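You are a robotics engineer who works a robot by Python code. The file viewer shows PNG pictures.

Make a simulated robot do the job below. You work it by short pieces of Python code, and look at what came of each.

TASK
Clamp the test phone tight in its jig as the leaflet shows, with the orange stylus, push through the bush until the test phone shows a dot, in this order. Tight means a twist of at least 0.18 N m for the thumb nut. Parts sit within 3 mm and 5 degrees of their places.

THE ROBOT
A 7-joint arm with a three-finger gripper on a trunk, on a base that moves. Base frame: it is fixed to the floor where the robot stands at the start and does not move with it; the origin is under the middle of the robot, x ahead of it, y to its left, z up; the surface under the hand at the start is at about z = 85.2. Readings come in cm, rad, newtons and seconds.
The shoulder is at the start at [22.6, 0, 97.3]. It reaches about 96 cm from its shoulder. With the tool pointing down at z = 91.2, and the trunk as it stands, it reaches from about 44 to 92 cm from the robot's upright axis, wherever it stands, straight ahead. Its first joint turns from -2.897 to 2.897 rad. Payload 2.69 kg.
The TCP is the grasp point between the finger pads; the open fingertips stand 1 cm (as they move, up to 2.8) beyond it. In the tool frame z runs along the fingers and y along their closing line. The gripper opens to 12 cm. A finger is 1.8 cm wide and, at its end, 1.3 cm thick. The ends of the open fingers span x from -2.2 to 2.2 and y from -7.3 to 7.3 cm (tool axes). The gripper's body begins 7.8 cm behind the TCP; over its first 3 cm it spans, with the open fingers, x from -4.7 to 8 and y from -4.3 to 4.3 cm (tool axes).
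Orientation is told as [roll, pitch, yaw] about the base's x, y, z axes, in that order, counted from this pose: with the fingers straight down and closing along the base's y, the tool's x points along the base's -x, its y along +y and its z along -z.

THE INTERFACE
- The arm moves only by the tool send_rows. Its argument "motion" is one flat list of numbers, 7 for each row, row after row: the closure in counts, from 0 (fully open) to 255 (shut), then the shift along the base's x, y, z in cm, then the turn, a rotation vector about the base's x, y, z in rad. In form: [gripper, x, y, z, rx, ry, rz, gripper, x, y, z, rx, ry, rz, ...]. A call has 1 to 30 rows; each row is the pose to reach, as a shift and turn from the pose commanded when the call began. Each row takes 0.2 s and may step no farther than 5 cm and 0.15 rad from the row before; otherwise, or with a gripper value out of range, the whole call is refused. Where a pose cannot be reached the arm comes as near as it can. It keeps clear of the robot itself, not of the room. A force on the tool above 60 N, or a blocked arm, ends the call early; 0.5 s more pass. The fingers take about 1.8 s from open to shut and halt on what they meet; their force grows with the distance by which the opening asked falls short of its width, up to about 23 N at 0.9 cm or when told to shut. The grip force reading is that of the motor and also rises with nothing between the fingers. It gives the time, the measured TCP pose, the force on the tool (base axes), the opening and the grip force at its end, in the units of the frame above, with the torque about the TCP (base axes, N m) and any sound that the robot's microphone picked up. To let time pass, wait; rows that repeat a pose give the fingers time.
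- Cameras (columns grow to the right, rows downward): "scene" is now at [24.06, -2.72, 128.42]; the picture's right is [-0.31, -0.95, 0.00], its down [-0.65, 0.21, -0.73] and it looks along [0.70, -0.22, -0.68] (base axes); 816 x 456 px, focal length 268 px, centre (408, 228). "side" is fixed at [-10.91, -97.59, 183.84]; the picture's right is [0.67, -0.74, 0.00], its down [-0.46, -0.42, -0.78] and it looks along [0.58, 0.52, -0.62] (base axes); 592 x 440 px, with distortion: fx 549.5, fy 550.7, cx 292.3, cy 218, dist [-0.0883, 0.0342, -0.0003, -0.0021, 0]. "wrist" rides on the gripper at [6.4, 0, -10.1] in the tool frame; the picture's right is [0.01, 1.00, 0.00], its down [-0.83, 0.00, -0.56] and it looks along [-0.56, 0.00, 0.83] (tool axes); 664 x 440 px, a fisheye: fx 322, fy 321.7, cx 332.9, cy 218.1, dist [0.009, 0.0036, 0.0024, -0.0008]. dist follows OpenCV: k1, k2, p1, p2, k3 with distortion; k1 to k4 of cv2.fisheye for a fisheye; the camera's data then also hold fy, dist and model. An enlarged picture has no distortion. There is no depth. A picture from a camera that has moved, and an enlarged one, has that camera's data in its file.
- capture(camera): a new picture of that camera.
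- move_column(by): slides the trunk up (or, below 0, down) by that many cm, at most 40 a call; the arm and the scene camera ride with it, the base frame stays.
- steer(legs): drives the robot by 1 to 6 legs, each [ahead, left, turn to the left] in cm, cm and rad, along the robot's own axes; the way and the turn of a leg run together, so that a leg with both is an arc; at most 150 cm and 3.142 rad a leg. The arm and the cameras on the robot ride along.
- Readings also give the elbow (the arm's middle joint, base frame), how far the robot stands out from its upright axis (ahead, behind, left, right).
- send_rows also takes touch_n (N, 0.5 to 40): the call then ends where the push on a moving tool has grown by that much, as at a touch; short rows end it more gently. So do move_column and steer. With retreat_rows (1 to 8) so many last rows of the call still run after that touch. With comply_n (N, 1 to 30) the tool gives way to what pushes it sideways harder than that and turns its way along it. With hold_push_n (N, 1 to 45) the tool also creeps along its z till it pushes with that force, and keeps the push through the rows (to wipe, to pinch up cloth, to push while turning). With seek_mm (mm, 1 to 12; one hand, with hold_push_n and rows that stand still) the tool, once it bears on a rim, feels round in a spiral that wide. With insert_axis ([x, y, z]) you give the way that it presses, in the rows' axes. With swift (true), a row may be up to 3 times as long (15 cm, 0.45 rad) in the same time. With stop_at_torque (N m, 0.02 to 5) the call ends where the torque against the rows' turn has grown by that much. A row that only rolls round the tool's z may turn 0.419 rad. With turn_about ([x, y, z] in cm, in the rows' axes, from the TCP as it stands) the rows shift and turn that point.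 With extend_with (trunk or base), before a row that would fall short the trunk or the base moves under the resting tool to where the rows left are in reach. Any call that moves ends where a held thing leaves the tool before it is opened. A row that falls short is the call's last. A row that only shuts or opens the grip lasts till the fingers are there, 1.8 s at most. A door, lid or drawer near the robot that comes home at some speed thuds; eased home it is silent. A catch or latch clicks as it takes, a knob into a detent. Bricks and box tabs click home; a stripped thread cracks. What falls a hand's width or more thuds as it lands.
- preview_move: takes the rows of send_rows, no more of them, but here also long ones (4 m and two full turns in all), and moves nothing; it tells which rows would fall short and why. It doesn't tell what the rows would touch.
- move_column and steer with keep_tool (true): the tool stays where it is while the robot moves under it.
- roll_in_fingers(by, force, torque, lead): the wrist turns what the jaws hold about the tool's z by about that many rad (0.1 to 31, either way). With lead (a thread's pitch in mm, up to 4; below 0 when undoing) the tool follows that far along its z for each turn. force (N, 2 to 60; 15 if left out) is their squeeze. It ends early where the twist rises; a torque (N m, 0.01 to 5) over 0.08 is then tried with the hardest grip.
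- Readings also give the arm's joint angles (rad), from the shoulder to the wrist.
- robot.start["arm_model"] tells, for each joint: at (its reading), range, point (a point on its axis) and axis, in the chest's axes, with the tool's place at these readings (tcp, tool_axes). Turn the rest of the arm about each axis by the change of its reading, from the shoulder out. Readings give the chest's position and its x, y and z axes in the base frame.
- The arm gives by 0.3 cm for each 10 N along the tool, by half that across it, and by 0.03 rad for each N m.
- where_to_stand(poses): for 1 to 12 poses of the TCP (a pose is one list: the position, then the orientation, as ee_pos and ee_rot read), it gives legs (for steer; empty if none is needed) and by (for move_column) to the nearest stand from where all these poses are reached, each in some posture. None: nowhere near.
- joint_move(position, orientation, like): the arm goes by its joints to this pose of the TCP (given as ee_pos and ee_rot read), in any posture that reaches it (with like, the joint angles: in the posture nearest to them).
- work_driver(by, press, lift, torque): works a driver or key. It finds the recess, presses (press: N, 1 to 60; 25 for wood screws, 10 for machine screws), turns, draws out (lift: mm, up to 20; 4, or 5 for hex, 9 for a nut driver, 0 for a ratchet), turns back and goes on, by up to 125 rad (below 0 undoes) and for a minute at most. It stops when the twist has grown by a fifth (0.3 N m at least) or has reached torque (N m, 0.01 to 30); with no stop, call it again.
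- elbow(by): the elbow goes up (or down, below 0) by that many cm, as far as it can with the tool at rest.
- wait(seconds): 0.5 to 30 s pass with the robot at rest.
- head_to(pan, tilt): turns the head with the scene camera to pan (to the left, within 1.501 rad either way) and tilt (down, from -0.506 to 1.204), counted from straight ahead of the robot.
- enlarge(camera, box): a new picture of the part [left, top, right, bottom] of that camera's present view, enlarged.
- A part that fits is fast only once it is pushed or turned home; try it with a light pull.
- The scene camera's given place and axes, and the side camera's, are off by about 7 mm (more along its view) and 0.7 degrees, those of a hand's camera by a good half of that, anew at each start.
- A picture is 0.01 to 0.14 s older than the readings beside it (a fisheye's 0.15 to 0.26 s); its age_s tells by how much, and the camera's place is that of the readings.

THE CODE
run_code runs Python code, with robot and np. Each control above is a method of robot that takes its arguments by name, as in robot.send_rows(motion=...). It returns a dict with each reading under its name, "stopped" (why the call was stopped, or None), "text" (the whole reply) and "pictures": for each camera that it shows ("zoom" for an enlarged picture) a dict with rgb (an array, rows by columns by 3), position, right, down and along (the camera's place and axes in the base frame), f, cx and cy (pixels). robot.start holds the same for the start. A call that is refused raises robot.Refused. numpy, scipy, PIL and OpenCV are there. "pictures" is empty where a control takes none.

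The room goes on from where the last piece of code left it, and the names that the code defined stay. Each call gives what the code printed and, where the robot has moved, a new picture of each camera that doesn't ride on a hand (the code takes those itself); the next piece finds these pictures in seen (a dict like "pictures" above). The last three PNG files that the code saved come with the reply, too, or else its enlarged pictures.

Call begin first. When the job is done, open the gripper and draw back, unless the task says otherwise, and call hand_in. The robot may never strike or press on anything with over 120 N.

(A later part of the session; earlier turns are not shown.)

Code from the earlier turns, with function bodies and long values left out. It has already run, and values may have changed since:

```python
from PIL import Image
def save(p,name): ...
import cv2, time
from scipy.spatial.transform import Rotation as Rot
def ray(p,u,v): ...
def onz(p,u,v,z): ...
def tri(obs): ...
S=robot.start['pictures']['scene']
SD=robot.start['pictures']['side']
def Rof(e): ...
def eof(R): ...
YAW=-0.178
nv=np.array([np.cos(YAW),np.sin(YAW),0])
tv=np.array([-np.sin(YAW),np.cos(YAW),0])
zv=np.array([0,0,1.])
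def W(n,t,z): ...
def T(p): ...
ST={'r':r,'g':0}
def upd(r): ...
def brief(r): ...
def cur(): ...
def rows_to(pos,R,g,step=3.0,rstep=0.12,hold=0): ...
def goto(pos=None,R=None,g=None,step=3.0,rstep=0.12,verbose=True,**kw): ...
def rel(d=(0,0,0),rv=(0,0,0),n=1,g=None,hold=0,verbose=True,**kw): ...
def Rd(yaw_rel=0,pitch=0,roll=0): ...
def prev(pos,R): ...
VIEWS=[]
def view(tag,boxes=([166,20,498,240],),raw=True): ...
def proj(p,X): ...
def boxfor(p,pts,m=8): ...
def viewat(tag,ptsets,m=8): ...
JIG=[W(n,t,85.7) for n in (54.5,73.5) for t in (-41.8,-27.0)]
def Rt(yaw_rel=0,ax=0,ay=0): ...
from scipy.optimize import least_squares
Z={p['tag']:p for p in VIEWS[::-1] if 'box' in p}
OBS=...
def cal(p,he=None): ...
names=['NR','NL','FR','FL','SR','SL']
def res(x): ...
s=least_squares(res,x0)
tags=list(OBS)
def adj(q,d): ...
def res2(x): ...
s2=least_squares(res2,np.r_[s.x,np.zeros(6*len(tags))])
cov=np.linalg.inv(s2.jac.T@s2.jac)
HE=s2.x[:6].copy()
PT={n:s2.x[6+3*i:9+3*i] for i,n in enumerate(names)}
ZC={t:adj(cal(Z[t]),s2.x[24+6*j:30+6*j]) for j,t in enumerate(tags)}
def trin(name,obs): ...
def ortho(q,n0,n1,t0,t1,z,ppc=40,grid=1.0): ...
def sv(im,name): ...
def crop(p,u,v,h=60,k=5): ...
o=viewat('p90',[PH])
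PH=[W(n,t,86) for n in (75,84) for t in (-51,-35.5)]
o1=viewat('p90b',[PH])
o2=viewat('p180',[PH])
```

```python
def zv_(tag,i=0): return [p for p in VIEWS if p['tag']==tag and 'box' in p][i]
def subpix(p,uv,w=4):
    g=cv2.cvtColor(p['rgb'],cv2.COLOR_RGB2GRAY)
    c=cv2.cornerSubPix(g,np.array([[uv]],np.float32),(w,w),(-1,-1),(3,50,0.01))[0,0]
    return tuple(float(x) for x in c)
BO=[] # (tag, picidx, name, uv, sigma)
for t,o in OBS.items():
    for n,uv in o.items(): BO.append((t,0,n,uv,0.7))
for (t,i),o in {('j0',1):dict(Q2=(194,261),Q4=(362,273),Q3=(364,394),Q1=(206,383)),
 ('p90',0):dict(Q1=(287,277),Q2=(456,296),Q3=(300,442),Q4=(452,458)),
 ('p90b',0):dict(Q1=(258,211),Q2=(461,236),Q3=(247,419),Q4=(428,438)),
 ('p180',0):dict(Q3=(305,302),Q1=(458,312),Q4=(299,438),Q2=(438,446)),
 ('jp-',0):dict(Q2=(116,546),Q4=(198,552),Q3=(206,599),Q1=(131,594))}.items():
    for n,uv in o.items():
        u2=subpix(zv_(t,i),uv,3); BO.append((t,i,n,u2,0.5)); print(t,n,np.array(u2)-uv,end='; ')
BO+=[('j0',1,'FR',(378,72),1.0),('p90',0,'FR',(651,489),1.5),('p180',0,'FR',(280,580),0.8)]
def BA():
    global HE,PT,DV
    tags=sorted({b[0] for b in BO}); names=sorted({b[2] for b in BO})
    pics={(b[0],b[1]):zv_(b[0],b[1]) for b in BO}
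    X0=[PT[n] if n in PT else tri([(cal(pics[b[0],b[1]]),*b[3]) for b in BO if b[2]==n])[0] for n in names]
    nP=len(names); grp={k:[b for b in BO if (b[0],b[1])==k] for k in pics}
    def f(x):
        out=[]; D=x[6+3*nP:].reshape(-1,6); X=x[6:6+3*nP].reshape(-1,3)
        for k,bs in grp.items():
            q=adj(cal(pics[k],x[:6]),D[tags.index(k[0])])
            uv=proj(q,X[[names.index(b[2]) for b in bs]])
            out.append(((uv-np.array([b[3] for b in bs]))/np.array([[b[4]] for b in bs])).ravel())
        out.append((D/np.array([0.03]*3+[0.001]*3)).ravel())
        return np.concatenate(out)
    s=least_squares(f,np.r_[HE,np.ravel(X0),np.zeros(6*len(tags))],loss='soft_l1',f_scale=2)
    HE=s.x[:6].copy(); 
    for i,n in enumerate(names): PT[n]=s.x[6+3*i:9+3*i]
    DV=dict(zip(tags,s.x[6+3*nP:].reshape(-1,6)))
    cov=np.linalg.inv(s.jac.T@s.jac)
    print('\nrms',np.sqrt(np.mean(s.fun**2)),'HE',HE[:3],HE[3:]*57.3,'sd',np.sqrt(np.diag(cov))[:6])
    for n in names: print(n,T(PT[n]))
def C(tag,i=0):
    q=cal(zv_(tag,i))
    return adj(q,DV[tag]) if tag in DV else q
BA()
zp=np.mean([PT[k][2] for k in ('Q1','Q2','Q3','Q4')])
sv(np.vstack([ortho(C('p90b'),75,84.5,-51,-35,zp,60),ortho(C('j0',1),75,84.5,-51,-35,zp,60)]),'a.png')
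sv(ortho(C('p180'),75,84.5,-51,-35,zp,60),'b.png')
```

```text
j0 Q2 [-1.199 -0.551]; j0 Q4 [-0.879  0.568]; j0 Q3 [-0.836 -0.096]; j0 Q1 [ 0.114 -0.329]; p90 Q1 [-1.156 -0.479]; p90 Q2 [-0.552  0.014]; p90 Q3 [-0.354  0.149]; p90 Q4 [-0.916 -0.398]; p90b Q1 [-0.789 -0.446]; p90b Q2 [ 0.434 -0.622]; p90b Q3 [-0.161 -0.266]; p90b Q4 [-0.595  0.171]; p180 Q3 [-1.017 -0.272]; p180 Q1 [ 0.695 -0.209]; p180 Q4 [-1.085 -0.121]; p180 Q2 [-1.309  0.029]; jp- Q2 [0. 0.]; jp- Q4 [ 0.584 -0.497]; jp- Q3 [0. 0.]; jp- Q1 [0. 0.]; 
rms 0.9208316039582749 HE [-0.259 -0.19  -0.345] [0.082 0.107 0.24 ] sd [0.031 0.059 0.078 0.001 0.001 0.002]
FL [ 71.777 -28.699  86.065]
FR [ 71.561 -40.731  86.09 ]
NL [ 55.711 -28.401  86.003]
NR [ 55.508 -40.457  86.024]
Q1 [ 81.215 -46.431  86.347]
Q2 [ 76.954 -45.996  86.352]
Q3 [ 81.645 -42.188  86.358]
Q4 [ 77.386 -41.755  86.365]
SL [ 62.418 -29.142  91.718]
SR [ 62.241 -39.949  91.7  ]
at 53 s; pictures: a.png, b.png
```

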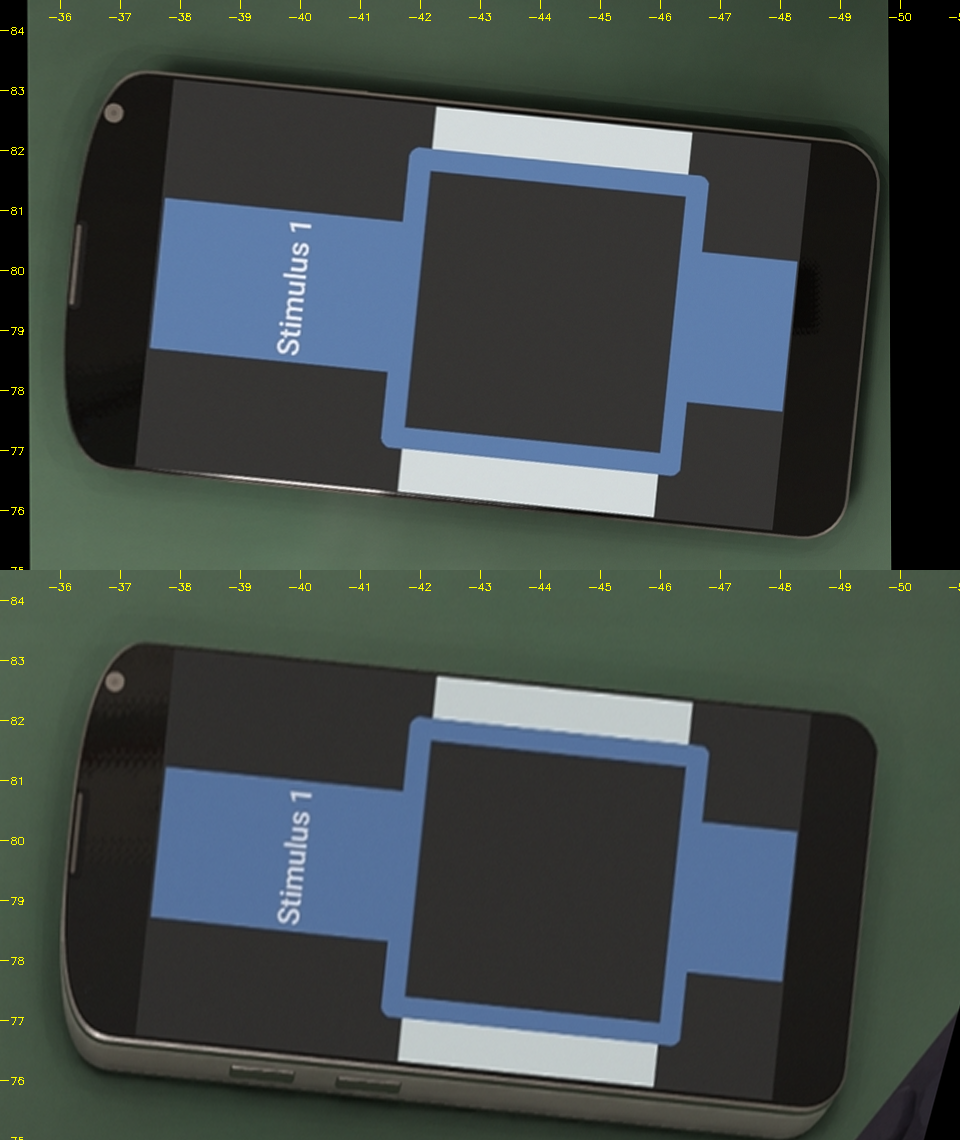

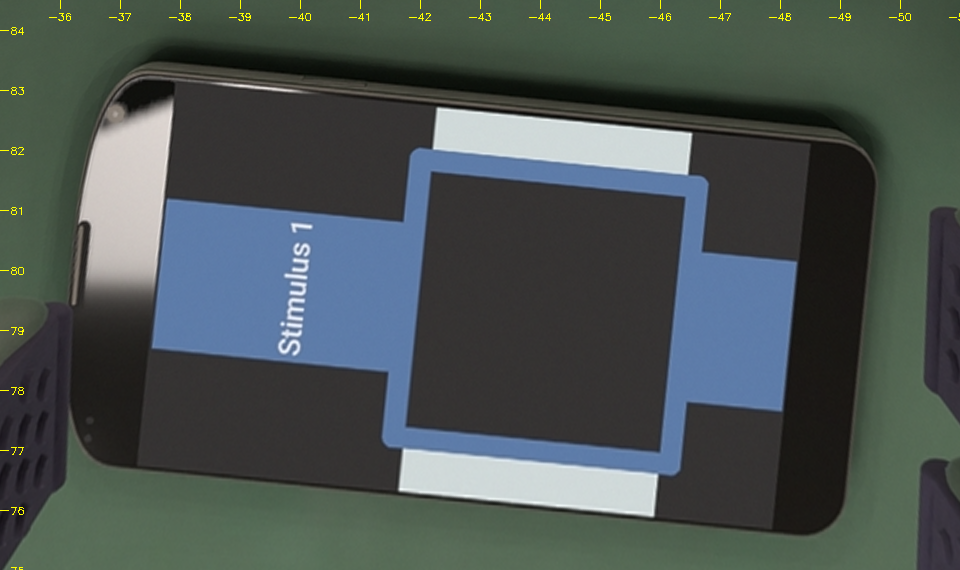

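```python
def BA(sp=0.03,sr=0.001,fscale=False,loss='linear',show=True,skip=()):
    global HE,PT,DV,FS
    B=[b for b in BO if b[0] not in skip]
    tags=sorted({b[0] for b in B}); names=sorted({b[2] for b in B})
    pics={(b[0],b[1]):zv_(b[0],b[1]) for b in B}
    X0=[PT[n] if n in PT else tri([(cal(pics[b[0],b[1]]),*b[3]) for b in B if b[2]==n])[0] for n in names]
    nP=len(names); grp={k:[b for b in B if (b[0],b[1])==k] for k in pics}
    def f(x,det=False):
        out=[]; D=x[7+3*nP:].reshape(-1,6); X=x[7:7+3*nP].reshape(-1,3)
        for k,bs in grp.items():
            q=adj(cal(pics[k],x[:6]),D[tags.index(k[0])]); q['f']=q['f']*(1+x[6])
            uv=proj(q,X[[names.index(b[2]) for b in bs]])
            e=uv-np.array([b[3] for b in bs])
            if det: print(k,np.round(e.ravel(),1),'| D',np.round(D[tags.index(k[0])]*[10,10,10,1000,1000,1000],1))
            out.append((e/np.array([[b[4]] for b in bs])).ravel())
        out.append((D/np.array([sp]*3+[sr]*3)).ravel()); out.append([x[6]/(0.05 if fscale else 1e-5)])
        return np.concatenate(out)
    s=least_squares(f,np.r_[HE,0,np.ravel(X0),np.zeros(6*len(tags))],loss=loss,f_scale=2,x_scale='jac')
    HE=s.x[:6].copy(); FS=s.x[6]
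    for i,n in enumerate(names): PT[n]=s.x[7+3*i:10+3*i]
    DV=dict(zip(tags,s.x[7+3*nP:].reshape(-1,6)))
    cov=np.linalg.inv(s.jac.T@s.jac)
    print('cost',2*s.cost,'n',len(s.fun)-len(s.x),'HE',HE[:3],HE[3:]*57.3,'fs',FS,'sd',np.sqrt(np.diag(cov))[:7])
    if show: f(s.x,True)
    print(' '.join(f'{n}{T(PT[n])}' for n in names))
BA(); BA(fscale=True); BA(sp=0.1,sr=0.003)
```

```text
cost 178.1401872480548 n 108 HE [-0.271 -0.213 -0.325] [0.068 0.152 0.201] fs 1.8747270113131576e-07 sd [0.027 0.053 0.068 0.001 0.001 0.002 0.   ]
('j0', 0) [-0.3  0.6  0.   0.   0.7  0.  -0.  -0.   0.9  1.1 -0.8 -0.3] | D [ 0.4 -0.3 -0.8  0.2  1.3 -0.6]
('j90', 0) [ 0.3 -0.5 -0.2 -0.3 -0.  -0.3 -0.  -0.2 -0.1  0.5  0.4  0.1] | D [-0.2 -0.2 -0.2 -0.9  0.4  0.1]
('j45', 0) [ 0.8  0.3 -0.4 -0.4  0.   0.4 -0.7 -0.3  0.1 -0.   0.4 -0.2] | D [-0.2  0.2 -0.1  0.4  0.3 -0.1]
('j135', 0) [ 0.5  0.3  0.4  0.2  0.1 -0.1  0.2  0.2 -0.2 -0.  -0.1  0.2] | D [-0.6  0.1 -0.   0.2  1.7  0.2]
('j180', 0) [-0.8  0.1  0.3  0.3 -0.1  0.7 -0.5  0.1  0.5 -0.6  0.1 -0.8] | D [ 0.3  0.2 -0.1  1.  -0.4  0.1]
('j-63', 0) [ 0.9 -0.1  0.2 -0.5  0.5 -0.2 -0.  -0.1  0.   0.  -1.4  1.6] | D [ 0.2 -0.2  0.2 -0.5 -0.8 -0.2]
('jp-', 0) [-0.4 -0.2 -0.3  0.7 -0.5 -1.1 -0.1 -0.  -1.2 -0.2 -0.2 -0.3  0.7  0.8  1.9  1.6] | D [-0.2 -0.1  0.7 -1.3 -2.6  1.3]
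('jr+', 0) [-0.8  0.  -0.4 -0.1  0.7 -0.5] | D [-0.6  0.2  0.1 -0.2  1.3 -0.4]
('jlow', 0) [-0.5 -0.5  0.  -0.1  0.4  0.3 -0.1 -0.3  0.1 -0.   0.2  1.1] | D [ 0.3  0.   0.5 -0.  -0.1 -0.1]
('j0', 1) [ 0.1 -0.1 -0.2 -0.1 -0.1 -0.3 -0.1 -0.5 -0.   0.6] | D [ 0.4 -0.3 -0.8  0.2  1.3 -0.6]
('p90', 0) [ 0.1 -0.1  0.   0.3 -0.1  0.1 -0.1  0.4 -0.5  0.3] | D [ 0.3  0.9  0.3  2.4 -0.8  0.1]
('p90b', 0) [ 0.3 -0.3 -0.3  0.1  0.2 -0.3 -0.2 -0.2] | D [-0.1 -0.9 -0.4 -2.2  0.2 -0.3]
('p180', 0) [-0.  -0.   0.4 -0.1 -0.2  0.1  0.   0.  -0.9 -0.9] | D [ 0.4  0.1 -0.1  0.2 -1.2 -0.7]
FL[ 71.775 -28.692  86.026] FR[ 71.569 -40.729  86.054] NL[ 55.7   -28.407  85.964] NR[ 55.509 -40.471  85.982] Q1[ 81.224 -46.426  86.307] Q2[ 76.964 -45.992  86.315] Q3[ 81.652 -42.18   86.321] Q4[ 77.392 -41.75   86.329] SL[ 62.413 -29.143  91.677] SR[ 62.247 -39.955  91.658]
cost 158.69175110137633 n 108 HE [-0.258 -0.29  -0.467] [-0.015  0.101  0.26 ] fs 0.010442900001552548 sd [0.028 0.056 0.076 0.001 0.001 0.002 0.002]
('j0', 0) [-0.2  0.6  0.1  0.1  0.6 -0.1  0.1 -0.   0.6  0.8 -0.6 -0.5] | D [ 0.2 -0.3 -0.6 -0.   1.1 -0.7]
('j90', 0) [-0.  -0.3  0.  -0.3 -0.5 -0.6  0.5 -0.4 -0.3  0.7  0.5 -0. ] | D [-0.1 -0.2 -0.1 -1.   0.5  0.3]
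('j45', 0) [ 0.9  0.6 -0.  -0.6 -0.4  0.4 -1.  -0.2  0.1 -0.1  0.7 -0.4] | D [-0.2  0.2 -0.   0.3  0.3 -0.1]
('j135', 0) [ 0.3  0.6  0.2 -0.1  0.6 -0.3  0.2  0.1 -0.1  0.  -0.2  0.2] | D [-0.5  0.1 -0.   0.2  1.6  0.4]
('j180', 0) [-0.4  0.5  0.2  0.1 -0.6  0.4 -0.1 -0.1  0.1 -0.5  0.3 -0.8] | D [ 0.3  0.2 -0.1  0.9 -0.5  0.3]
('j-63', 0) [ 0.9  0.1  0.5 -0.3  0.1 -0.6  0.5 -0.3 -0.1  0.2 -1.6  1.4] | D [ 0.2 -0.2  0.3 -0.5 -0.9 -0.3]
('jp-', 0) [-0.5 -0.4  0.1  0.5 -0.2 -0.7 -0.3  0.1 -1.4 -0.3 -0.2 -0.4  0.8  0.7  1.6  1.4] | D [-0.  -0.2  0.5 -1.2 -1.9  0.7]
('jr+', 0) [-0.8 -0.4 -0.2 -0.4  0.7 -0.1] | D [-0.5  0.3  0.   0.2  1.5 -0.6]
('jlow', 0) [-0.4 -0.3 -0.   0.1  0.2  0.4  0.1 -0.1  0.1 -0.3  0.1  0.9] | D [ 0.3 -0.   0.3 -0.1 -0.7 -0.3]
('j0', 1) [-0.1 -0.1 -0.   0.1  0.1 -0.1 -0.3 -0.5 -0.2  0.5] | D [ 0.2 -0.3 -0.6 -0.   1.1 -0.7]
('p90', 0) [ 0.1  0.   0.1  0.4 -0.1  0.  -0.2  0.3 -0.  -0.1] | D [ 0.3  0.9  0.2  2.5 -0.7  0.1]
('p90b', 0) [ 0.2 -0.1 -0.4  0.3  0.2 -0.5 -0.1 -0.3] | D [-0.1 -0.8 -0.5 -2.1  0.3 -0.2]
('p180', 0) [-0.1  0.1  0.4 -0.2 -0.3  0.2  0.1 -0.1 -0.7 -0.7] | D [ 0.4  0.1 -0.1  0.3 -1.  -0.5]
FL[ 71.77  -28.728  86.   ] FR[ 71.565 -40.731  85.996] NL[ 55.715 -28.406  85.902] NR[ 55.504 -40.459  85.909] Q1[ 81.213 -46.425  86.227] Q2[ 76.954 -45.985  86.245] Q3[ 81.642 -42.179  86.249] Q4[ 77.386 -41.746  86.267] SL[ 62.414 -29.132  91.571] SR[ 62.235 -39.975  91.54 ]
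cost 76.65328871849351 n 108 HE [-0.25  -0.172 -0.391] [0.032 0.063 0.327] fs 6.164934967323966e-08 sd [0.057 0.136 0.196 0.002 0.003 0.004 0.   ]
('j0', 0) [-0.3  0.2  0.4 -0.2  0.6 -0.   0.   0.1  0.6  0.6 -0.5 -0.7] | D [ 0.7 -0.3 -1.   0.2  2.   0.4]
('j90', 0) [ 0.1 -0.3 -0.1 -0.1 -0.1 -0.1  0.1 -0.  -0.2  0.4  0.4  0.1] | D [-0.2  0.  -0.2 -1.6  0.2  0.4]
('j45', 0) [ 0.6  0.2 -0.3 -0.4  0.1  0.5 -0.7 -0.2 -0.3  0.   0.4 -0.2] | D [-0.3  0.5 -0.3 -0.1 -0.4 -0.1]
('j135', 0) [ 0.2 -0.   0.1  0.1  0.1 -0.1  0.1  0.1 -0.2 -0.1 -0.2  0.1] | D [-0.5  0.2 -0.1  0.3  2.1  0.7]
('j180', 0) [-0.7  0.2  0.5  0.2  0.1  0.5 -0.4  0.1  0.4 -0.5 -0.  -0.4] | D [ 0.5  0.  -0.1  2.4  0.2  0.6]
('j-63', 0) [ 0.8  0.1 -0.1 -0.7  0.6 -0.1 -0.  -0.5 -0.  -0.2 -1.3  1.4] | D [-0.1 -0.2  0.5  0.1 -1.9  0.1]
('jp-', 0) [-0.5 -0.4 -0.7  0.6 -0.  -0.6  0.   0.4 -1.2 -0.4 -0.2 -0.6  0.6  0.3  1.7  1.1] | D [-0.3 -0.5  0.7 -0.7 -4.4  2.9]
('jr+', 0) [-0.2  0.1 -0.3 -0.1  0.2 -0.1] | D [-0.9  0.2  0.3 -1.4  1.6 -1.2]
('jlow', 0) [-0.4 -0.2 -0.1  0.1  0.6  0.2 -0.1 -0.3  0.1 -0.4  0.1  0.6] | D [ 0.5  0.1  0.7 -0.1  0.9  0.4]
('j0', 1) [ 0.2  0.1 -0.1  0.2 -0.2 -0.1 -0.2 -0.4 -0.1  0.5] | D [ 0.7 -0.3 -1.   0.2  2.   0.4]
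('p90', 0) [ 0.1 -0.1 -0.   0.1 -0.  -0.1 -0.1  0.1  0.4 -0.1] | D [ 0.3  1.   0.3  2.3 -0.3 -1. ]
('p90b', 0) [ 0.1 -0.2 -0.1  0.2  0.  -0.  -0.  -0. ] | D [-0.1 -1.1 -0.8 -2.1  0.4 -1.6]
('p180', 0) [ 0.   0.   0.2  0.  -0.1  0.1 -0.  -0.1 -0.3 -0.2] | D [ 0.4 -0.   0.1 -0.2 -1.3 -1.9]
FL[ 71.775 -28.708  86.149] FR[ 71.548 -40.724  86.163] NL[ 55.728 -28.392  86.091] NR[ 55.513 -40.432  86.116] Q1[ 81.201 -46.439  86.396] Q2[ 76.946 -45.99   86.409] Q3[ 81.646 -42.197  86.403] Q4[ 77.389 -41.753  86.416] SL[ 62.423 -29.133  91.769] SR[ 62.237 -39.938  91.76 ]
at 53 s; pictures: none, as the robot has not moved
```

```python
FRM=[W(n,t,85.6) for n in (62,77) for t in (-26,-10)]
goto(W(76,-40,100),Rd(np.pi/2),g=0)
goto(W(66,-49,100),Rd(np.pi/2)); o1=viewat('jR',[JIG])
goto(W(70,-18,100),Rd(0)); o2=viewat('f0',[FRM,JIG])
save(o1[1],'a.png'); save(o2[1],'b.png'); save(o2[2],'c.png')
print(ST['r']['elbow'],ST['r']['joint angles'])
```

```text
t=56.3 pos=[ 67.64 -52.93  99.85] T=[ 75.943 -40.117  99.85 ] rot=[0.005 0.001 1.392] F=[0.3, -0.4, 0.1] tq=[-0.01, -0.01, 0.01] w=12.01 gf=0.1 stop=None
t=57.8 pos=[ 56.24 -59.73 100.12] T=[ 65.927 -48.828 100.12 ] rot=[ 0.    -0.003  1.397] F=[0.0, -0.5, -0.1] tq=[-0.03, 0.02, -0.03] w=12.01 gf=0.0 stop=None
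t=61.8 pos=[ 65.67 -30.23 100.2 ] T=[ 69.985 -18.125 100.2  ] rot=[ 0.004 -0.001 -0.176] F=[-0.3, 0.0, -0.2] tq=[0.0, -0.02, 0.01] w=12.01 gf=0.0 stop=None
[54.89, 2.76, 113.43] [-1.033, 1.873, 1.103, 2.066, 1.072, 1.812, 1.972]
at 63 s; pictures: scene, side, a.png, b.png, c.png
```

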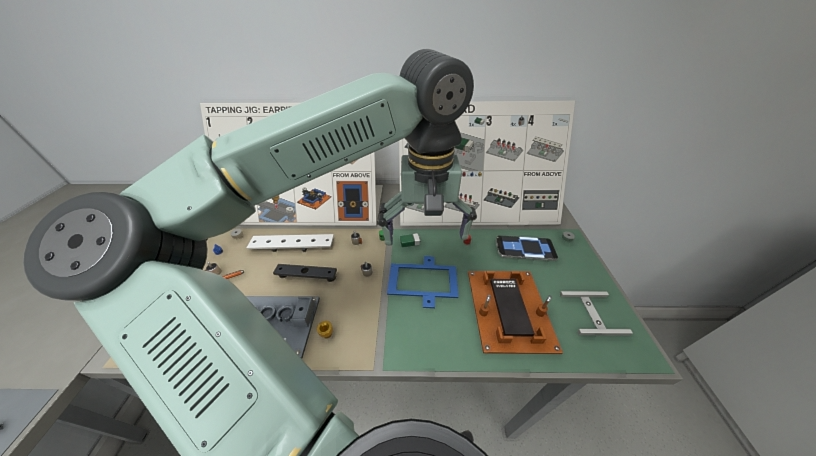

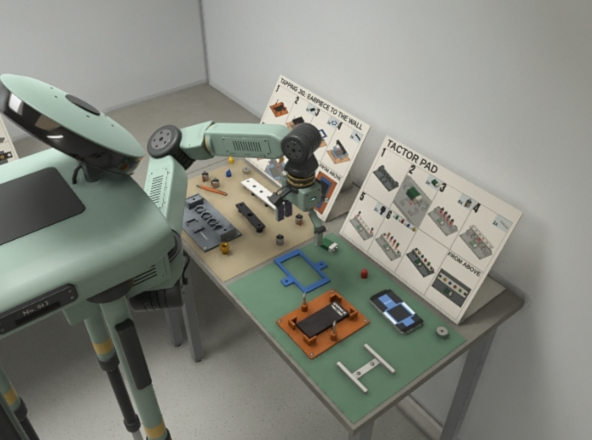

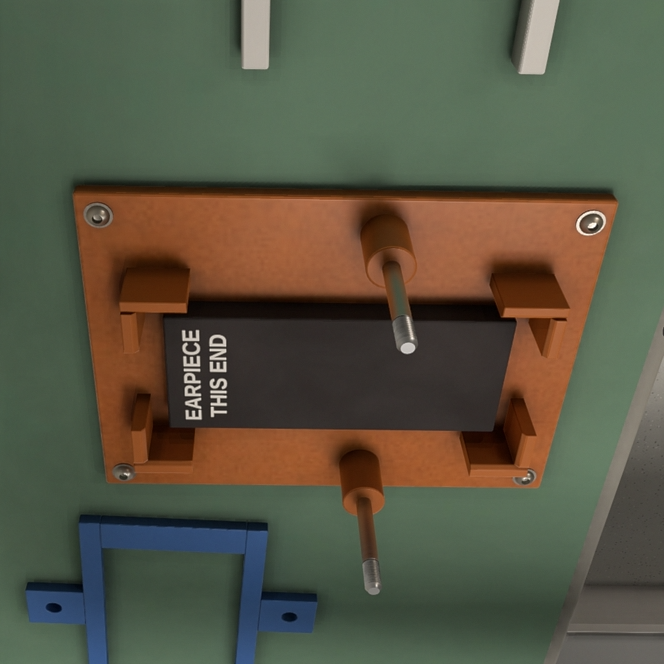

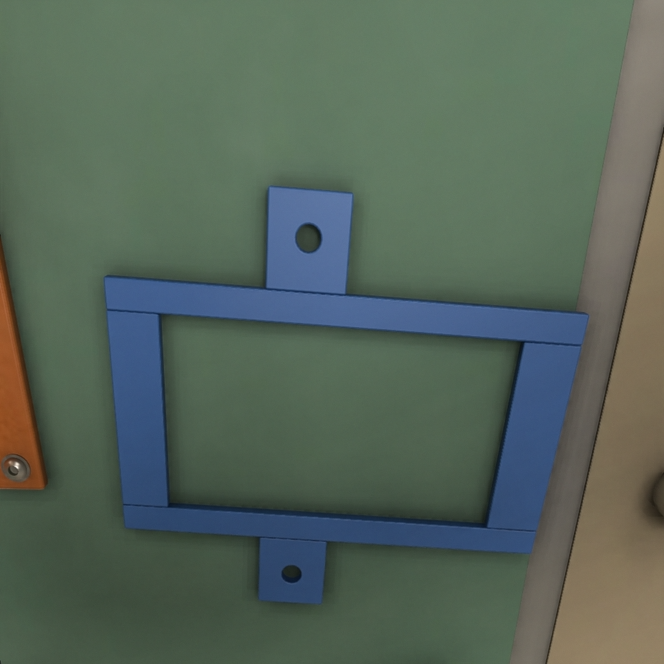

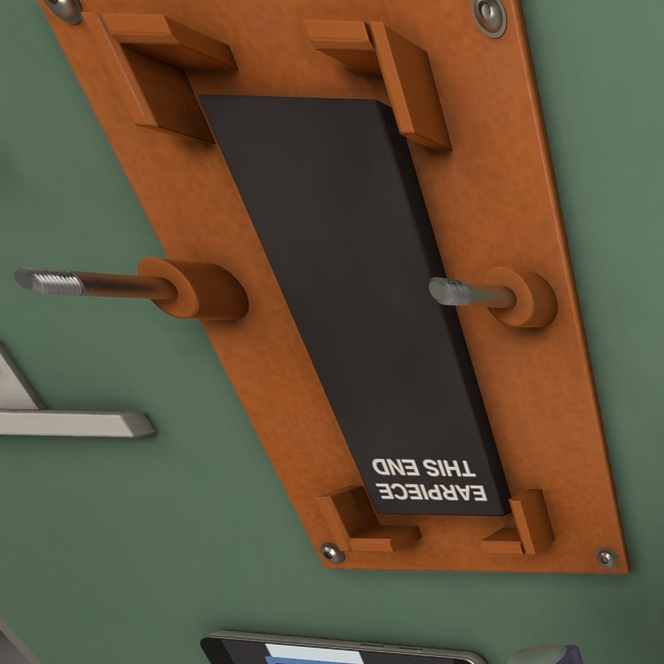

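```python
goto(W(69.5,-16,96),Rd(np.pi/2)); o1=viewat('f90',[FRM])
goto(W(69,-20,98),Rd(np.pi)); o2=viewat('f180',[FRM,JIG])
save(o1[1],'a.png'); save(o2[1],'b.png'); save(o2[2],'c.png')
print(ST['r']['elbow'],ST['r']['joint angles'])
```

```text
t=65.8 pos=[ 65.63 -28.09  95.94] T=[ 69.567 -16.026  95.94 ] rot=[0.002 0.003 1.388] F=[-0.4, -0.7, -0.1] tq=[0.0, -0.01, -0.01] w=12.01 gf=0.1 stop=None
t=69.7 pos=[ 64.41 -31.84  97.95] T=[ 69.03  -19.932  97.95 ] rot=[-0.003 -0.001  2.976] F=[-0.3, 0.2, -0.2] tq=[0.04, -0.01, -0.02] w=12.01 gf=0.1 stop=None
[53.72, 2.22, 117.16] [-1.063, 1.99, 1.196, 2.124, 1.018, 1.646, -1.171]
at 70 s; pictures: scene, side, a.png, b.png, c.png
```

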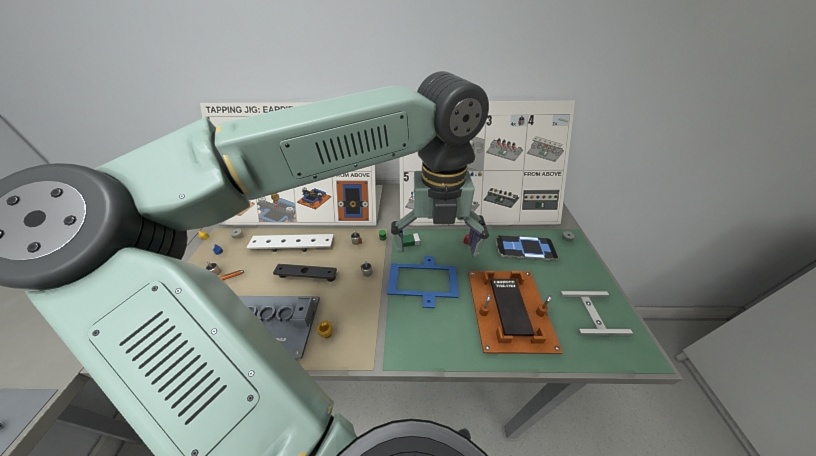

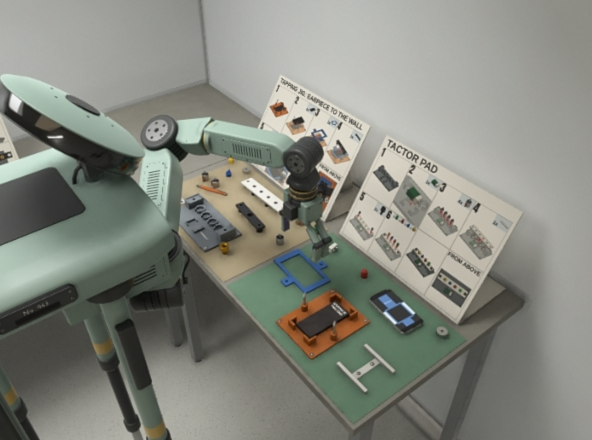

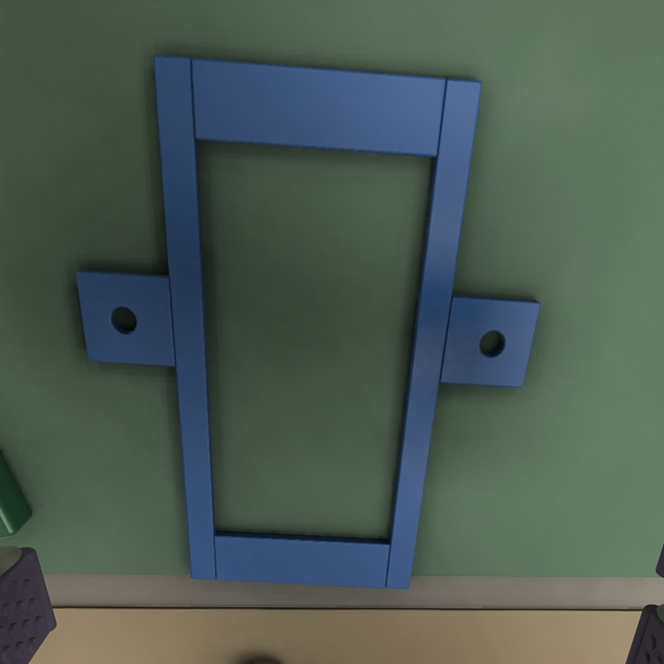

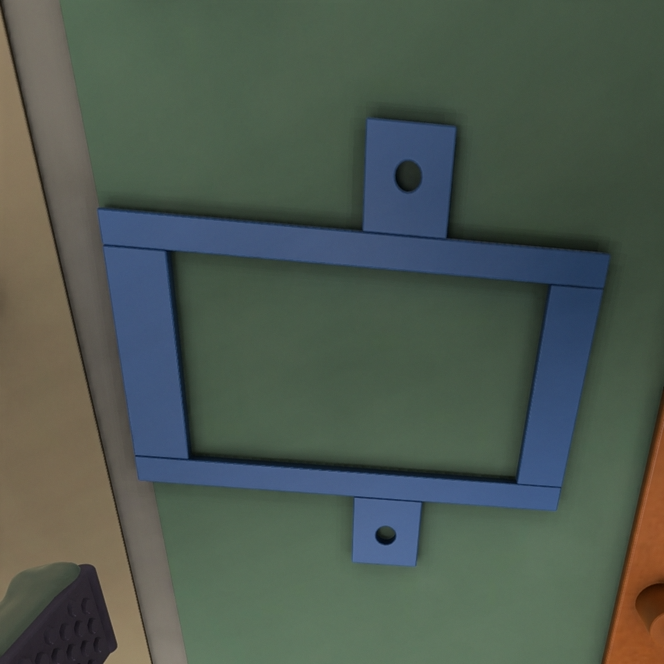

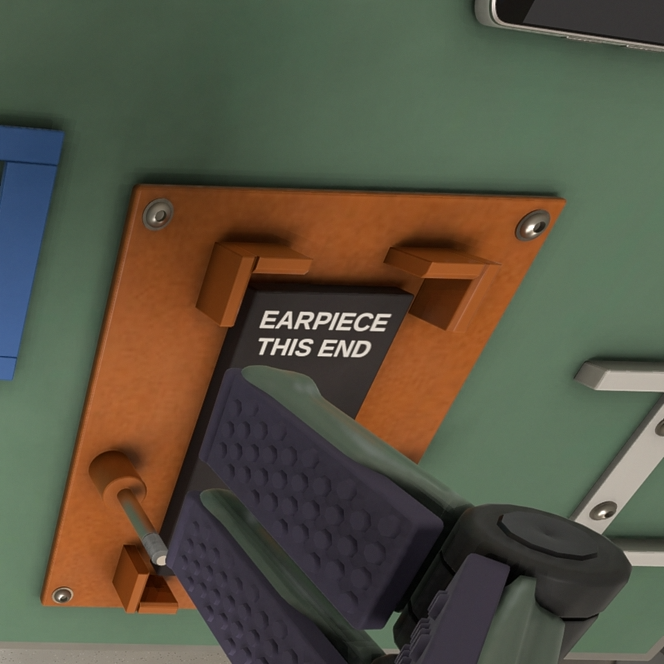

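```python
def addobs(d,sig=0.8):
    for (t,i),o in d.items():
        for n,uv in o.items(): BO.append((t,i,n,uv,sig))
addobs({('jR',0):dict(FR=(98,215),NR=(591,223),FL=(123,472),NL=(524,477),SR=(408,348),SL=(374,591),HF=(54,607),HN=(290,617)),
('f0',0):dict(HN=(308.5,238),HF=(291,573.5),fNR=(105,276),fNL=(589,314),fFR=(124,528),fFL=(531,552),FL=(15,467)),
('f0',1):dict(FR=(332,552),FL=(607,558),NL=(489,16),SL=(436,291),SR=(21,277)),
('f90',0):dict(HF=(124,320),HN=(492,343.5),fFR=(155,56),fNR=(481,82),fFL=(192,577),fNL=(409,588)),
('f180',0):dict(HF=(408,176),HN=(386,535),fFL=(99,208),fFR=(610,255),fNL=(138,479),fNR=(558,510)),
('f180',1):dict(FL=(158,214),FR=(532,225),NL=(63,595),SL=(162,562))},1.0)
BA(sp=0.04,sr=0.0015)
print('stud',np.linalg.norm(PT['SL']-PT['SR']),'holes',np.linalg.norm(PT['HF']-PT['HN']))
def trin(name,obs):
    X,e=tri([(C(*(t if isinstance(t,tuple) else (t,0))),*uv) for t,uv in obs.items()]); print(name,T(X),e); return X
trin('padNR',{'j0':(243,198),'j90':(483,328),'j45':(385,222),'j135':(486,427),'j180':(422,576),'j-63':(161,370),'jlow':(236,166),'jR':(516,322),('f0',1):(199,96)})
trin('padFR',{'j0':(256,581),'j90':(134,320),'j45':(185,440),'j135':(293,207),'j180':(457,150),'jlow':(258,568),'jR':(165,318),('f180',1):(415,295)})
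trin('brFRout',{'j180':(525,88),'j90':(86,277),'jR':(120,312),('f180',1):(500,265)})
trin('brNLout',{'jlow':(511,110),'j0':(487,152),'j-63':(182,193)})
trin('postR',{'jR':(391,265),'j90':(361,232),('f0',1):(163,289)})
sv(np.hstack([ortho(C('jlow'),54,73,-42,-27,88.1),ortho(C('j180'),54,73,-42,-27,88.1)]),'a.png')
sv(ortho(C('f90'),62,77,-26,-10,PT['HF'][2],60),'b.png')
```

```text
cost 207.0393110134629 n 162 HE [-0.297 -0.119 -0.245] [0.247 0.174 0.248] fs 1.087511506132384e-07 sd [0.024 0.061 0.081 0.001 0.001 0.001 0.   ]
('j0', 0) [-0.2  0.3 -0.1  0.2  0.6 -0.1  0.2 -0.1  0.7  0.8 -0.5 -0.5] | D [ 0.6 -0.3 -0.9 -0.3  0.7 -0.3]
('j90', 0) [ 0.  -0.7 -0.7 -0.4 -0.3 -0.2 -0.1 -0.1  0.5  0.5  0.7  0.4] | D [-0.3 -0.3  0.  -1.6 -0.2 -0.3]
('j45', 0) [ 0.5  0.3 -0.6 -0.4 -0.1  0.3 -0.7 -0.1  0.2 -0.2  0.6 -0. ] | D [-0.2  0.2 -0.1  0.1 -0.2 -0.5]
('j135', 0) [ 0.2 -0.1  0.2 -0.2  0.  -0.3  0.   0.3  0.2  0.2 -0.1  0.3] | D [-0.4 -0.1  0.2 -0.4  1.5  0.1]
('j180', 0) [-0.4 -0.3 -0.4 -0.2 -0.2  0.7 -0.4  0.3  0.7 -0.7  0.4  0.1] | D [ 0.6 -0.1  0.2  0.9 -1.1  0.3]
('j-63', 0) [ 1.3  0.2  0.1 -1.   0.4 -0.1  0.1 -0.4  0.1 -0.2 -1.8  2. ] | D [ 0.3 -0.2  0.4 -0.8 -1.7  0. ]
('jp-', 0) [-0.4 -0.6 -0.4  0.5 -0.5 -0.8  0.1  0.3 -1.2 -0.3 -0.2 -0.5  0.7  0.6  1.8  1.4] | D [-0.3 -0.2  0.7 -1.4 -3.1  1.9]
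('jr+', 0) [-0.4  0.4 -0.1  0.1  0.2 -0.7] | D [-0.8  0.1  0.2 -0.5  1.5  0.2]
('jlow', 0) [-0.4 -0.5 -0.3  0.3  0.5  0.2  0.1 -0.5 -0.4 -0.1  0.7  0.9] | D [ 0.3  0.   0.7 -0.3 -0.4 -0.1]
('j0', 1) [ 0.1 -0.  -0.1 -0.  -0.1 -0.1 -0.1 -0.3 -0.1  0.4] | D [ 0.6 -0.3 -0.9 -0.3  0.7 -0.3]
('p90', 0) [ 0.2 -0.1  0.   0.2 -0.   0.  -0.2  0.3 -0.5 -0. ] | D [ 0.1  0.8  0.1  2.7 -0.5 -0.2]
('p90b', 0) [ 0.3 -0.2 -0.3  0.2  0.2 -0.2 -0.2 -0.1] | D [-0.3 -0.9 -0.5 -2.9  1.  -0.5]
('p180', 0) [ 0.  -0.1  0.2 -0.2 -0.2  0.2  0.   0.1 -0.6 -0.4] | D [ 0.5  0.1  0.   0.3 -1.3 -0.9]
('jR', 0) [ 0.5 -0.5  0.3  0.4  1.4 -0.5  0.5  0.2 -0.9  1.4 -0.6 -0.4 -0.3 -0.4 -0.3 -0.2] | D [-0.1  0.3 -0.   0.   2.2 -0.4]
('f0', 0) [-0.2 -0.  -0.1  0.5 -1.5  0.2  0.6  0.1  0.1 -0.3 -0.6  0.1 -0.4  0.7] | D [ 0.2 -0.2 -0.3  1.1 -0.4  1. ]
('f0', 1) [-1.1  0.5 -1.1  0.   0.7 -2.1 -0.2 -0.8  2.2  1.5] | D [ 0.2 -0.2 -0.3  1.1 -0.4  1. ]
('f90', 0) [ 0.2  0.2  0.   0.2 -0.4 -0.1  0.1 -0.   0.5 -0.  -0.2  0.1] | D [0.  0.2 0.1 0.4 0.  0.3]
('f180', 0) [ 0.   0.3 -0.1  0.2 -0.5 -0.1 -0.1  0.2  0.8  0.  -1.8 -0.4] | D [-0.1  0.7 -0.7  3.  -0.6 -1.3]
('f180', 1) [-0.4  0.7  0.   1.1 -0.7 -0.4  1.3 -2.1] | D [-0.1  0.7 -0.7  3.  -0.6 -1.3]
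FL[ 71.78  -28.727  86.083] FR[ 71.577 -40.722  86.095] HF[ 75.832 -19.568  85.879] HN[ 65.02  -18.846  85.883] NL[ 55.786 -28.455  86.074] NR[ 55.582 -40.451  86.096] Q1[ 81.193 -46.394  86.337] Q2[ 76.949 -45.958  86.353] Q3[ 81.621 -42.165  86.349] Q4[ 77.379 -41.735  86.364] SL[ 62.45  -29.199  91.803] SR[ 62.27  -39.924  91.821] fFL[ 74.997 -10.822  85.707] fFR[ 73.999 -25.424  85.922] fNL[ 67.007 -10.284  85.766] fNR[ 66.049 -24.913  85.801]
stud 10.726915019620067 holes 10.835360887124866
padNR [ 57.686 -37.054  86.946] [0.037 0.01  0.036 0.038 0.063 0.061 0.022 0.014 0.032]
padFR [ 69.561 -37.227  87.065] [0.038 0.045 0.137 0.098 0.044 0.078 0.025 0.076]
brFRout [ 70.779 -38.54   88.168] [0.038 0.152 0.147 0.112]
brNLout [ 56.587 -30.589  88.086] [0.012 0.045 0.056]
postR [ 62.286 -40.012  88.01 ] [0.073 0.1   0.057]
at 70 s; pictures: a.png, b.png
```

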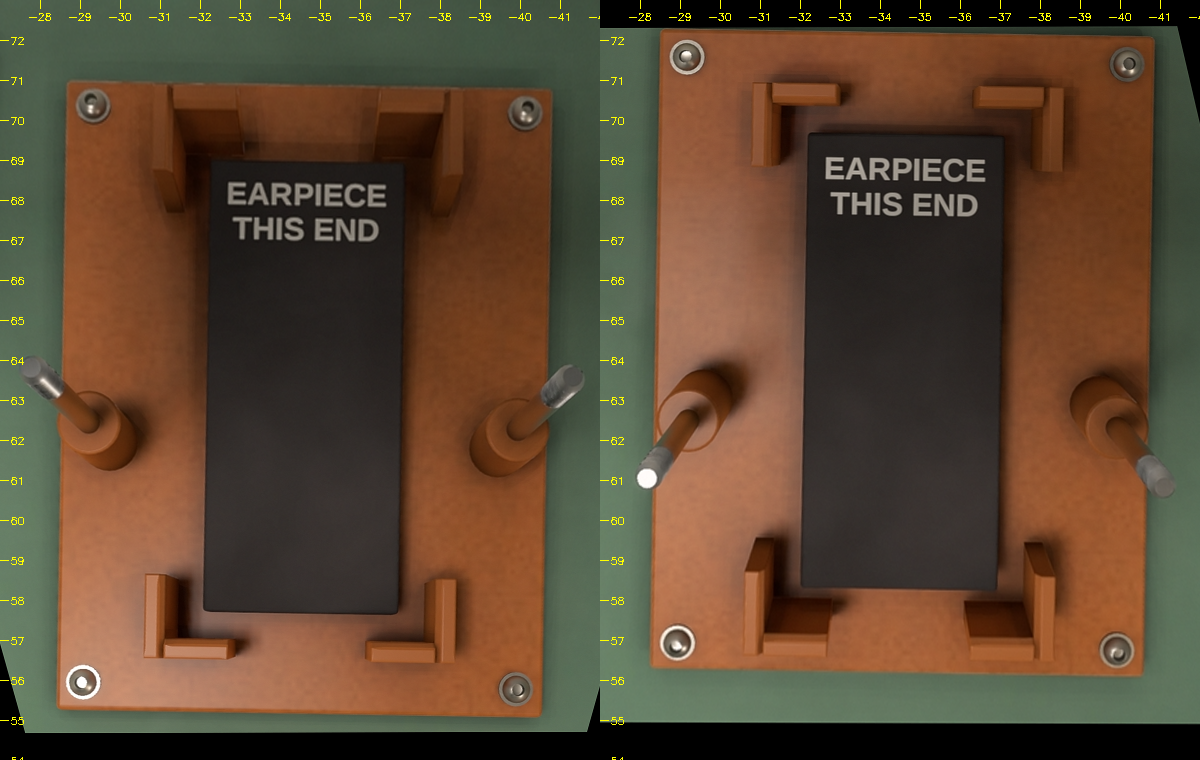

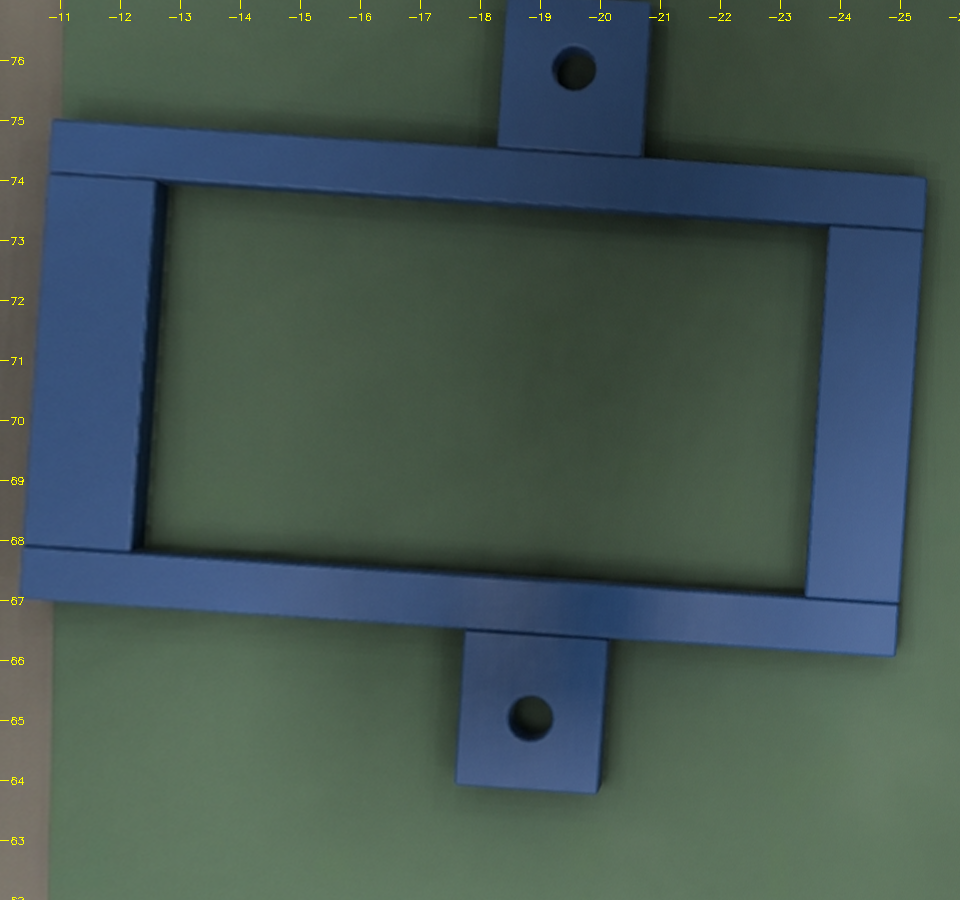

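```python
def gw(w): return float(np.clip(255*(1-w/12.0),0,255))
def grip(g,n=1,verbose=True):
    return rel((0,0,0),g=g,n=1,hold=n-1,verbose=verbose)
goto(W(62,-19,97),Rd(np.pi/2))
goto(W(58,-18,93),Rd(0),g=gw(8.0))
TIP={}
for w in (8.0,6.7,2.0):
    grip(gw(w),verbose=False)
    goto(W(58,-18,88.9),Rd(0),verbose=False)
    r=rel((0,0,-2.0),n=20,touch_n=3,verbose=False); print(w,brief(r))
    r=upd(robot.wait(seconds=0.6)); print('   ',brief(r),r['mean force'])
    TIP[w]=(r['ee_pos'][2],r['mean force'][2],r['width'])
    if w==2.0:
        o=view('touch',boxes=([200,100,470,370],)); save(o[1],'a.png')
    rel((0,0,1.5),n=2,verbose=False)
print(TIP); print(ST['r']['text'])
```

```text
t=73.7 pos=[ 57.57 -29.81  97.  ] T=[ 61.939 -19.146  97.   ] rot=[-0.006  0.     1.395] F=[-0.2, -0.3, 0.0] tq=[0.0, 0.02, -0.02] w=12.01 gf=0.2 stop=None
t=76.9 pos=[ 53.96 -27.94  92.91] T=[ 58.055 -17.944  92.91 ] rot=[ 0.    -0.002 -0.178] F=[0.7, 0.2, -0.2] tq=[-0.02, -0.02, -0.02] w=8.01 gf=0.0 stop=None
8.0 t=79.4 pos=[ 54.15 -27.9   88.6 ] T=[ 58.234 -17.871  88.6  ] rot=[ 0.     0.011 -0.182] F=[0.6, 0.7, 0.7] tq=[-0.05, 0.01, 0.0] w=8.01 gf=0.0 stop=None
    t=80.0 pos=[ 54.16 -27.89  88.62] T=[ 58.243 -17.86   88.62 ] rot=[ 0.     0.01  -0.182] F=[0.3, -0.1, -0.2] tq=[0.0, 0.01, 0.01] w=8.01 gf=0.0 stop=None [0.02, 0.47, -0.09]
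6.7 t=82.6 pos=[ 54.03 -28.18  88.89] T=[ 58.166 -18.168  88.89 ] rot=[ 0.     0.01  -0.182] F=[0.0, 0.6, 0.3] tq=[-0.03, 0.0, 0.01] w=6.71 gf=0.1 stop=None
    t=83.2 pos=[ 54.02 -28.18  88.9 ] T=[ 58.156 -18.17   88.9  ] rot=[ 0.     0.01  -0.182] F=[-0.5, -0.5, 0.6] tq=[-0.01, 0.01, -0.01] w=6.71 gf=0.1 stop=None [0.03, -0.16, 0.16]
2.0 t=87.7 pos=[ 54.29 -28.07  88.52] T=[ 58.402 -18.014  88.52 ] rot=[ 0.004  0.006 -0.175] F=[-0.7, -0.4, -0.2] tq=[-0.01, -0.01, -0.02] w=2.0 gf=0.0 stop=None
    t=88.3 pos=[ 54.28 -28.08  88.52] T=[ 58.394 -18.025  88.52 ] rot=[ 0.002  0.006 -0.175] F=[0.1, -0.8, 0.3] tq=[0.04, 0.0, 0.02] w=2.0 gf=0.0 stop=None [-0.12, -0.1, -0.37]
{8.0: (88.62, -0.09, 8.01), 6.7: (88.9, 0.16, 6.71), 2.0: (88.52, -0.37, 2.0)}
t: 89.9
ee_pos: [54.23, -28.09, 89.86]
ee_rot: [0.002, 0.006, -0.175]
contact_force: [0.7, 0.1, 0.2]
torque: [-0.04, 0.01, 0.03]
width: 2.0
grip_force: 0.1
joint angles: [-1.196, 1.738, 1.154, 2.545, 1.126, 1.662, 1.733]
elbow: [51.59, 7.9, 108.9]
joints allow a turn about the tool's z of: [1.396, -1.396]
trunk travel left (down, up): [-59.0, 2.3]
robot x, y, heading: [8.23, -16.7, -0.178]
stands out: [52.2, 30.6, 37.7, 30.6]
chest position: [20.62, -18.99, 101.42]
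chest axes: [[0.9841, -0.1774, 0.0], [0.1774, 0.9841, 0.0], [0.0, 0.0, 1.0]]
head pan, tilt: [0.002, 0.75]
at 90 s; pictures: scene, side, a.png
```

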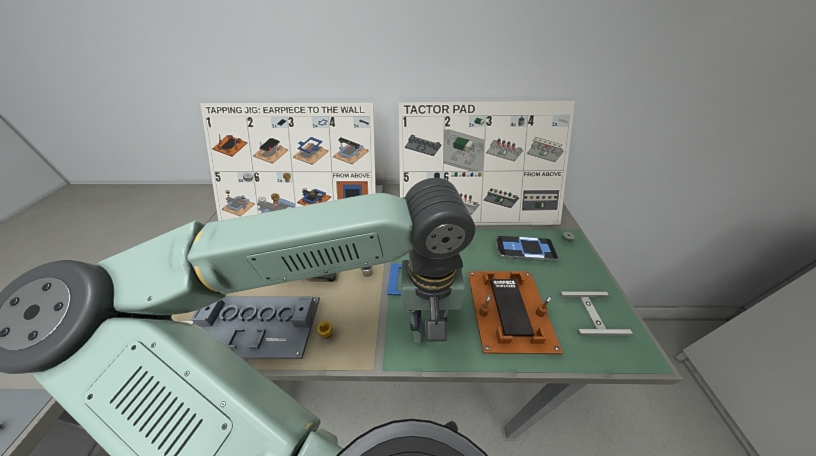

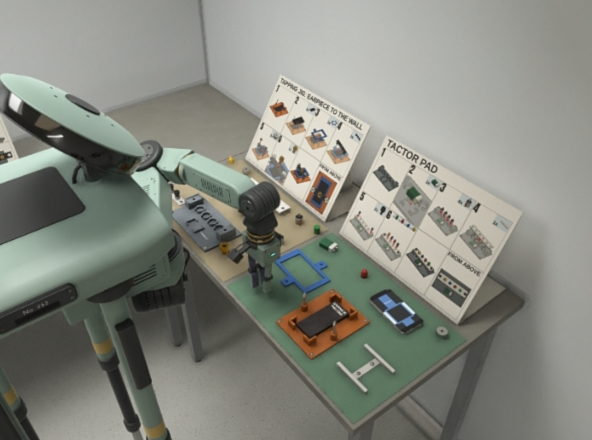

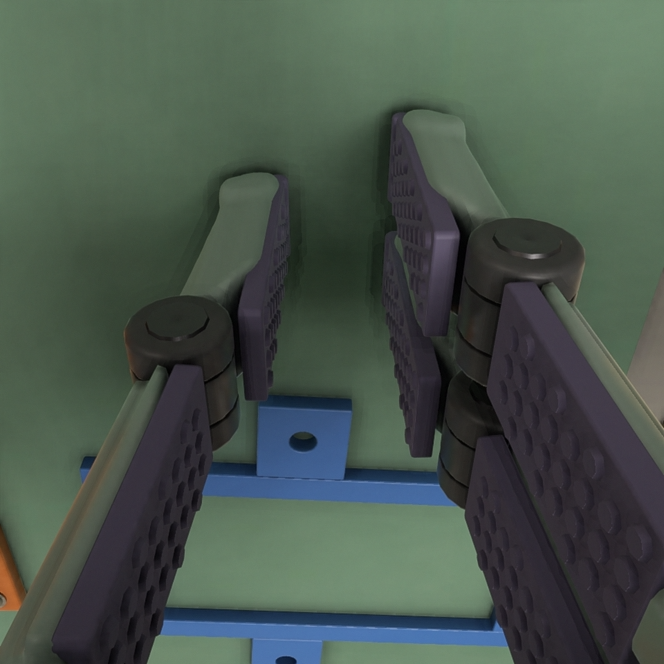

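```python
def extra(r):
    keys=('t:','ee_pos','ee_rot','contact_force','torque:','width','grip_force','joint angles','elbow:','joints allow','trunk travel','robot x','stands out','chest','head pan','mean force')
    return ' | '.join(l for l in r['text'].split('\n') if not l.startswith(keys))
def brief(r):
    e=np.array(r['ee_rot']); 
    return f"t={r['t']} T={np.round(T(r['ee_pos']),2)} rot={e[:2]},{e[2]-YAW:.3f} F={r.get('mean force',r['contact_force'])} tq={r['torque']} w={r['width']} gf={r['grip_force']} elb={r['elbow'][2]} {extra(r)}"
goto(W(62,-20,100),Rd(0),g=gw(8.0))
goto(W(71.3,-49,100),Rd(0))
goto(W(71.3,-49,91),Rd(0))
o=view('t1',boxes=()); save(o[0],'a.png')
```

```text
t=91.2 T=[ 62.08 -19.87 100.07] rot=[0.003 0.002],0.000 F=[-0.2, 0.0, -0.9] tq=[0.0, 0.0, 0.01] w=8.05 gf=0.0 elb=114.08 
t=93.8 T=[ 71.4  -49.02  99.96] rot=[ 0.003 -0.001],0.000 F=[-0.2, 0.3, -0.9] tq=[-0.01, -0.01, 0.04] w=8.05 gf=0.1 elb=115.91 
t=94.8 T=[ 71.18 -49.11  90.97] rot=[ 0.001 -0.003],0.000 F=[-0.3, 0.2, 0.2] tq=[0.0, -0.01, 0.0] w=8.05 gf=0.0 elb=112.06
at 96 s; pictures: scene, side, a.png
```

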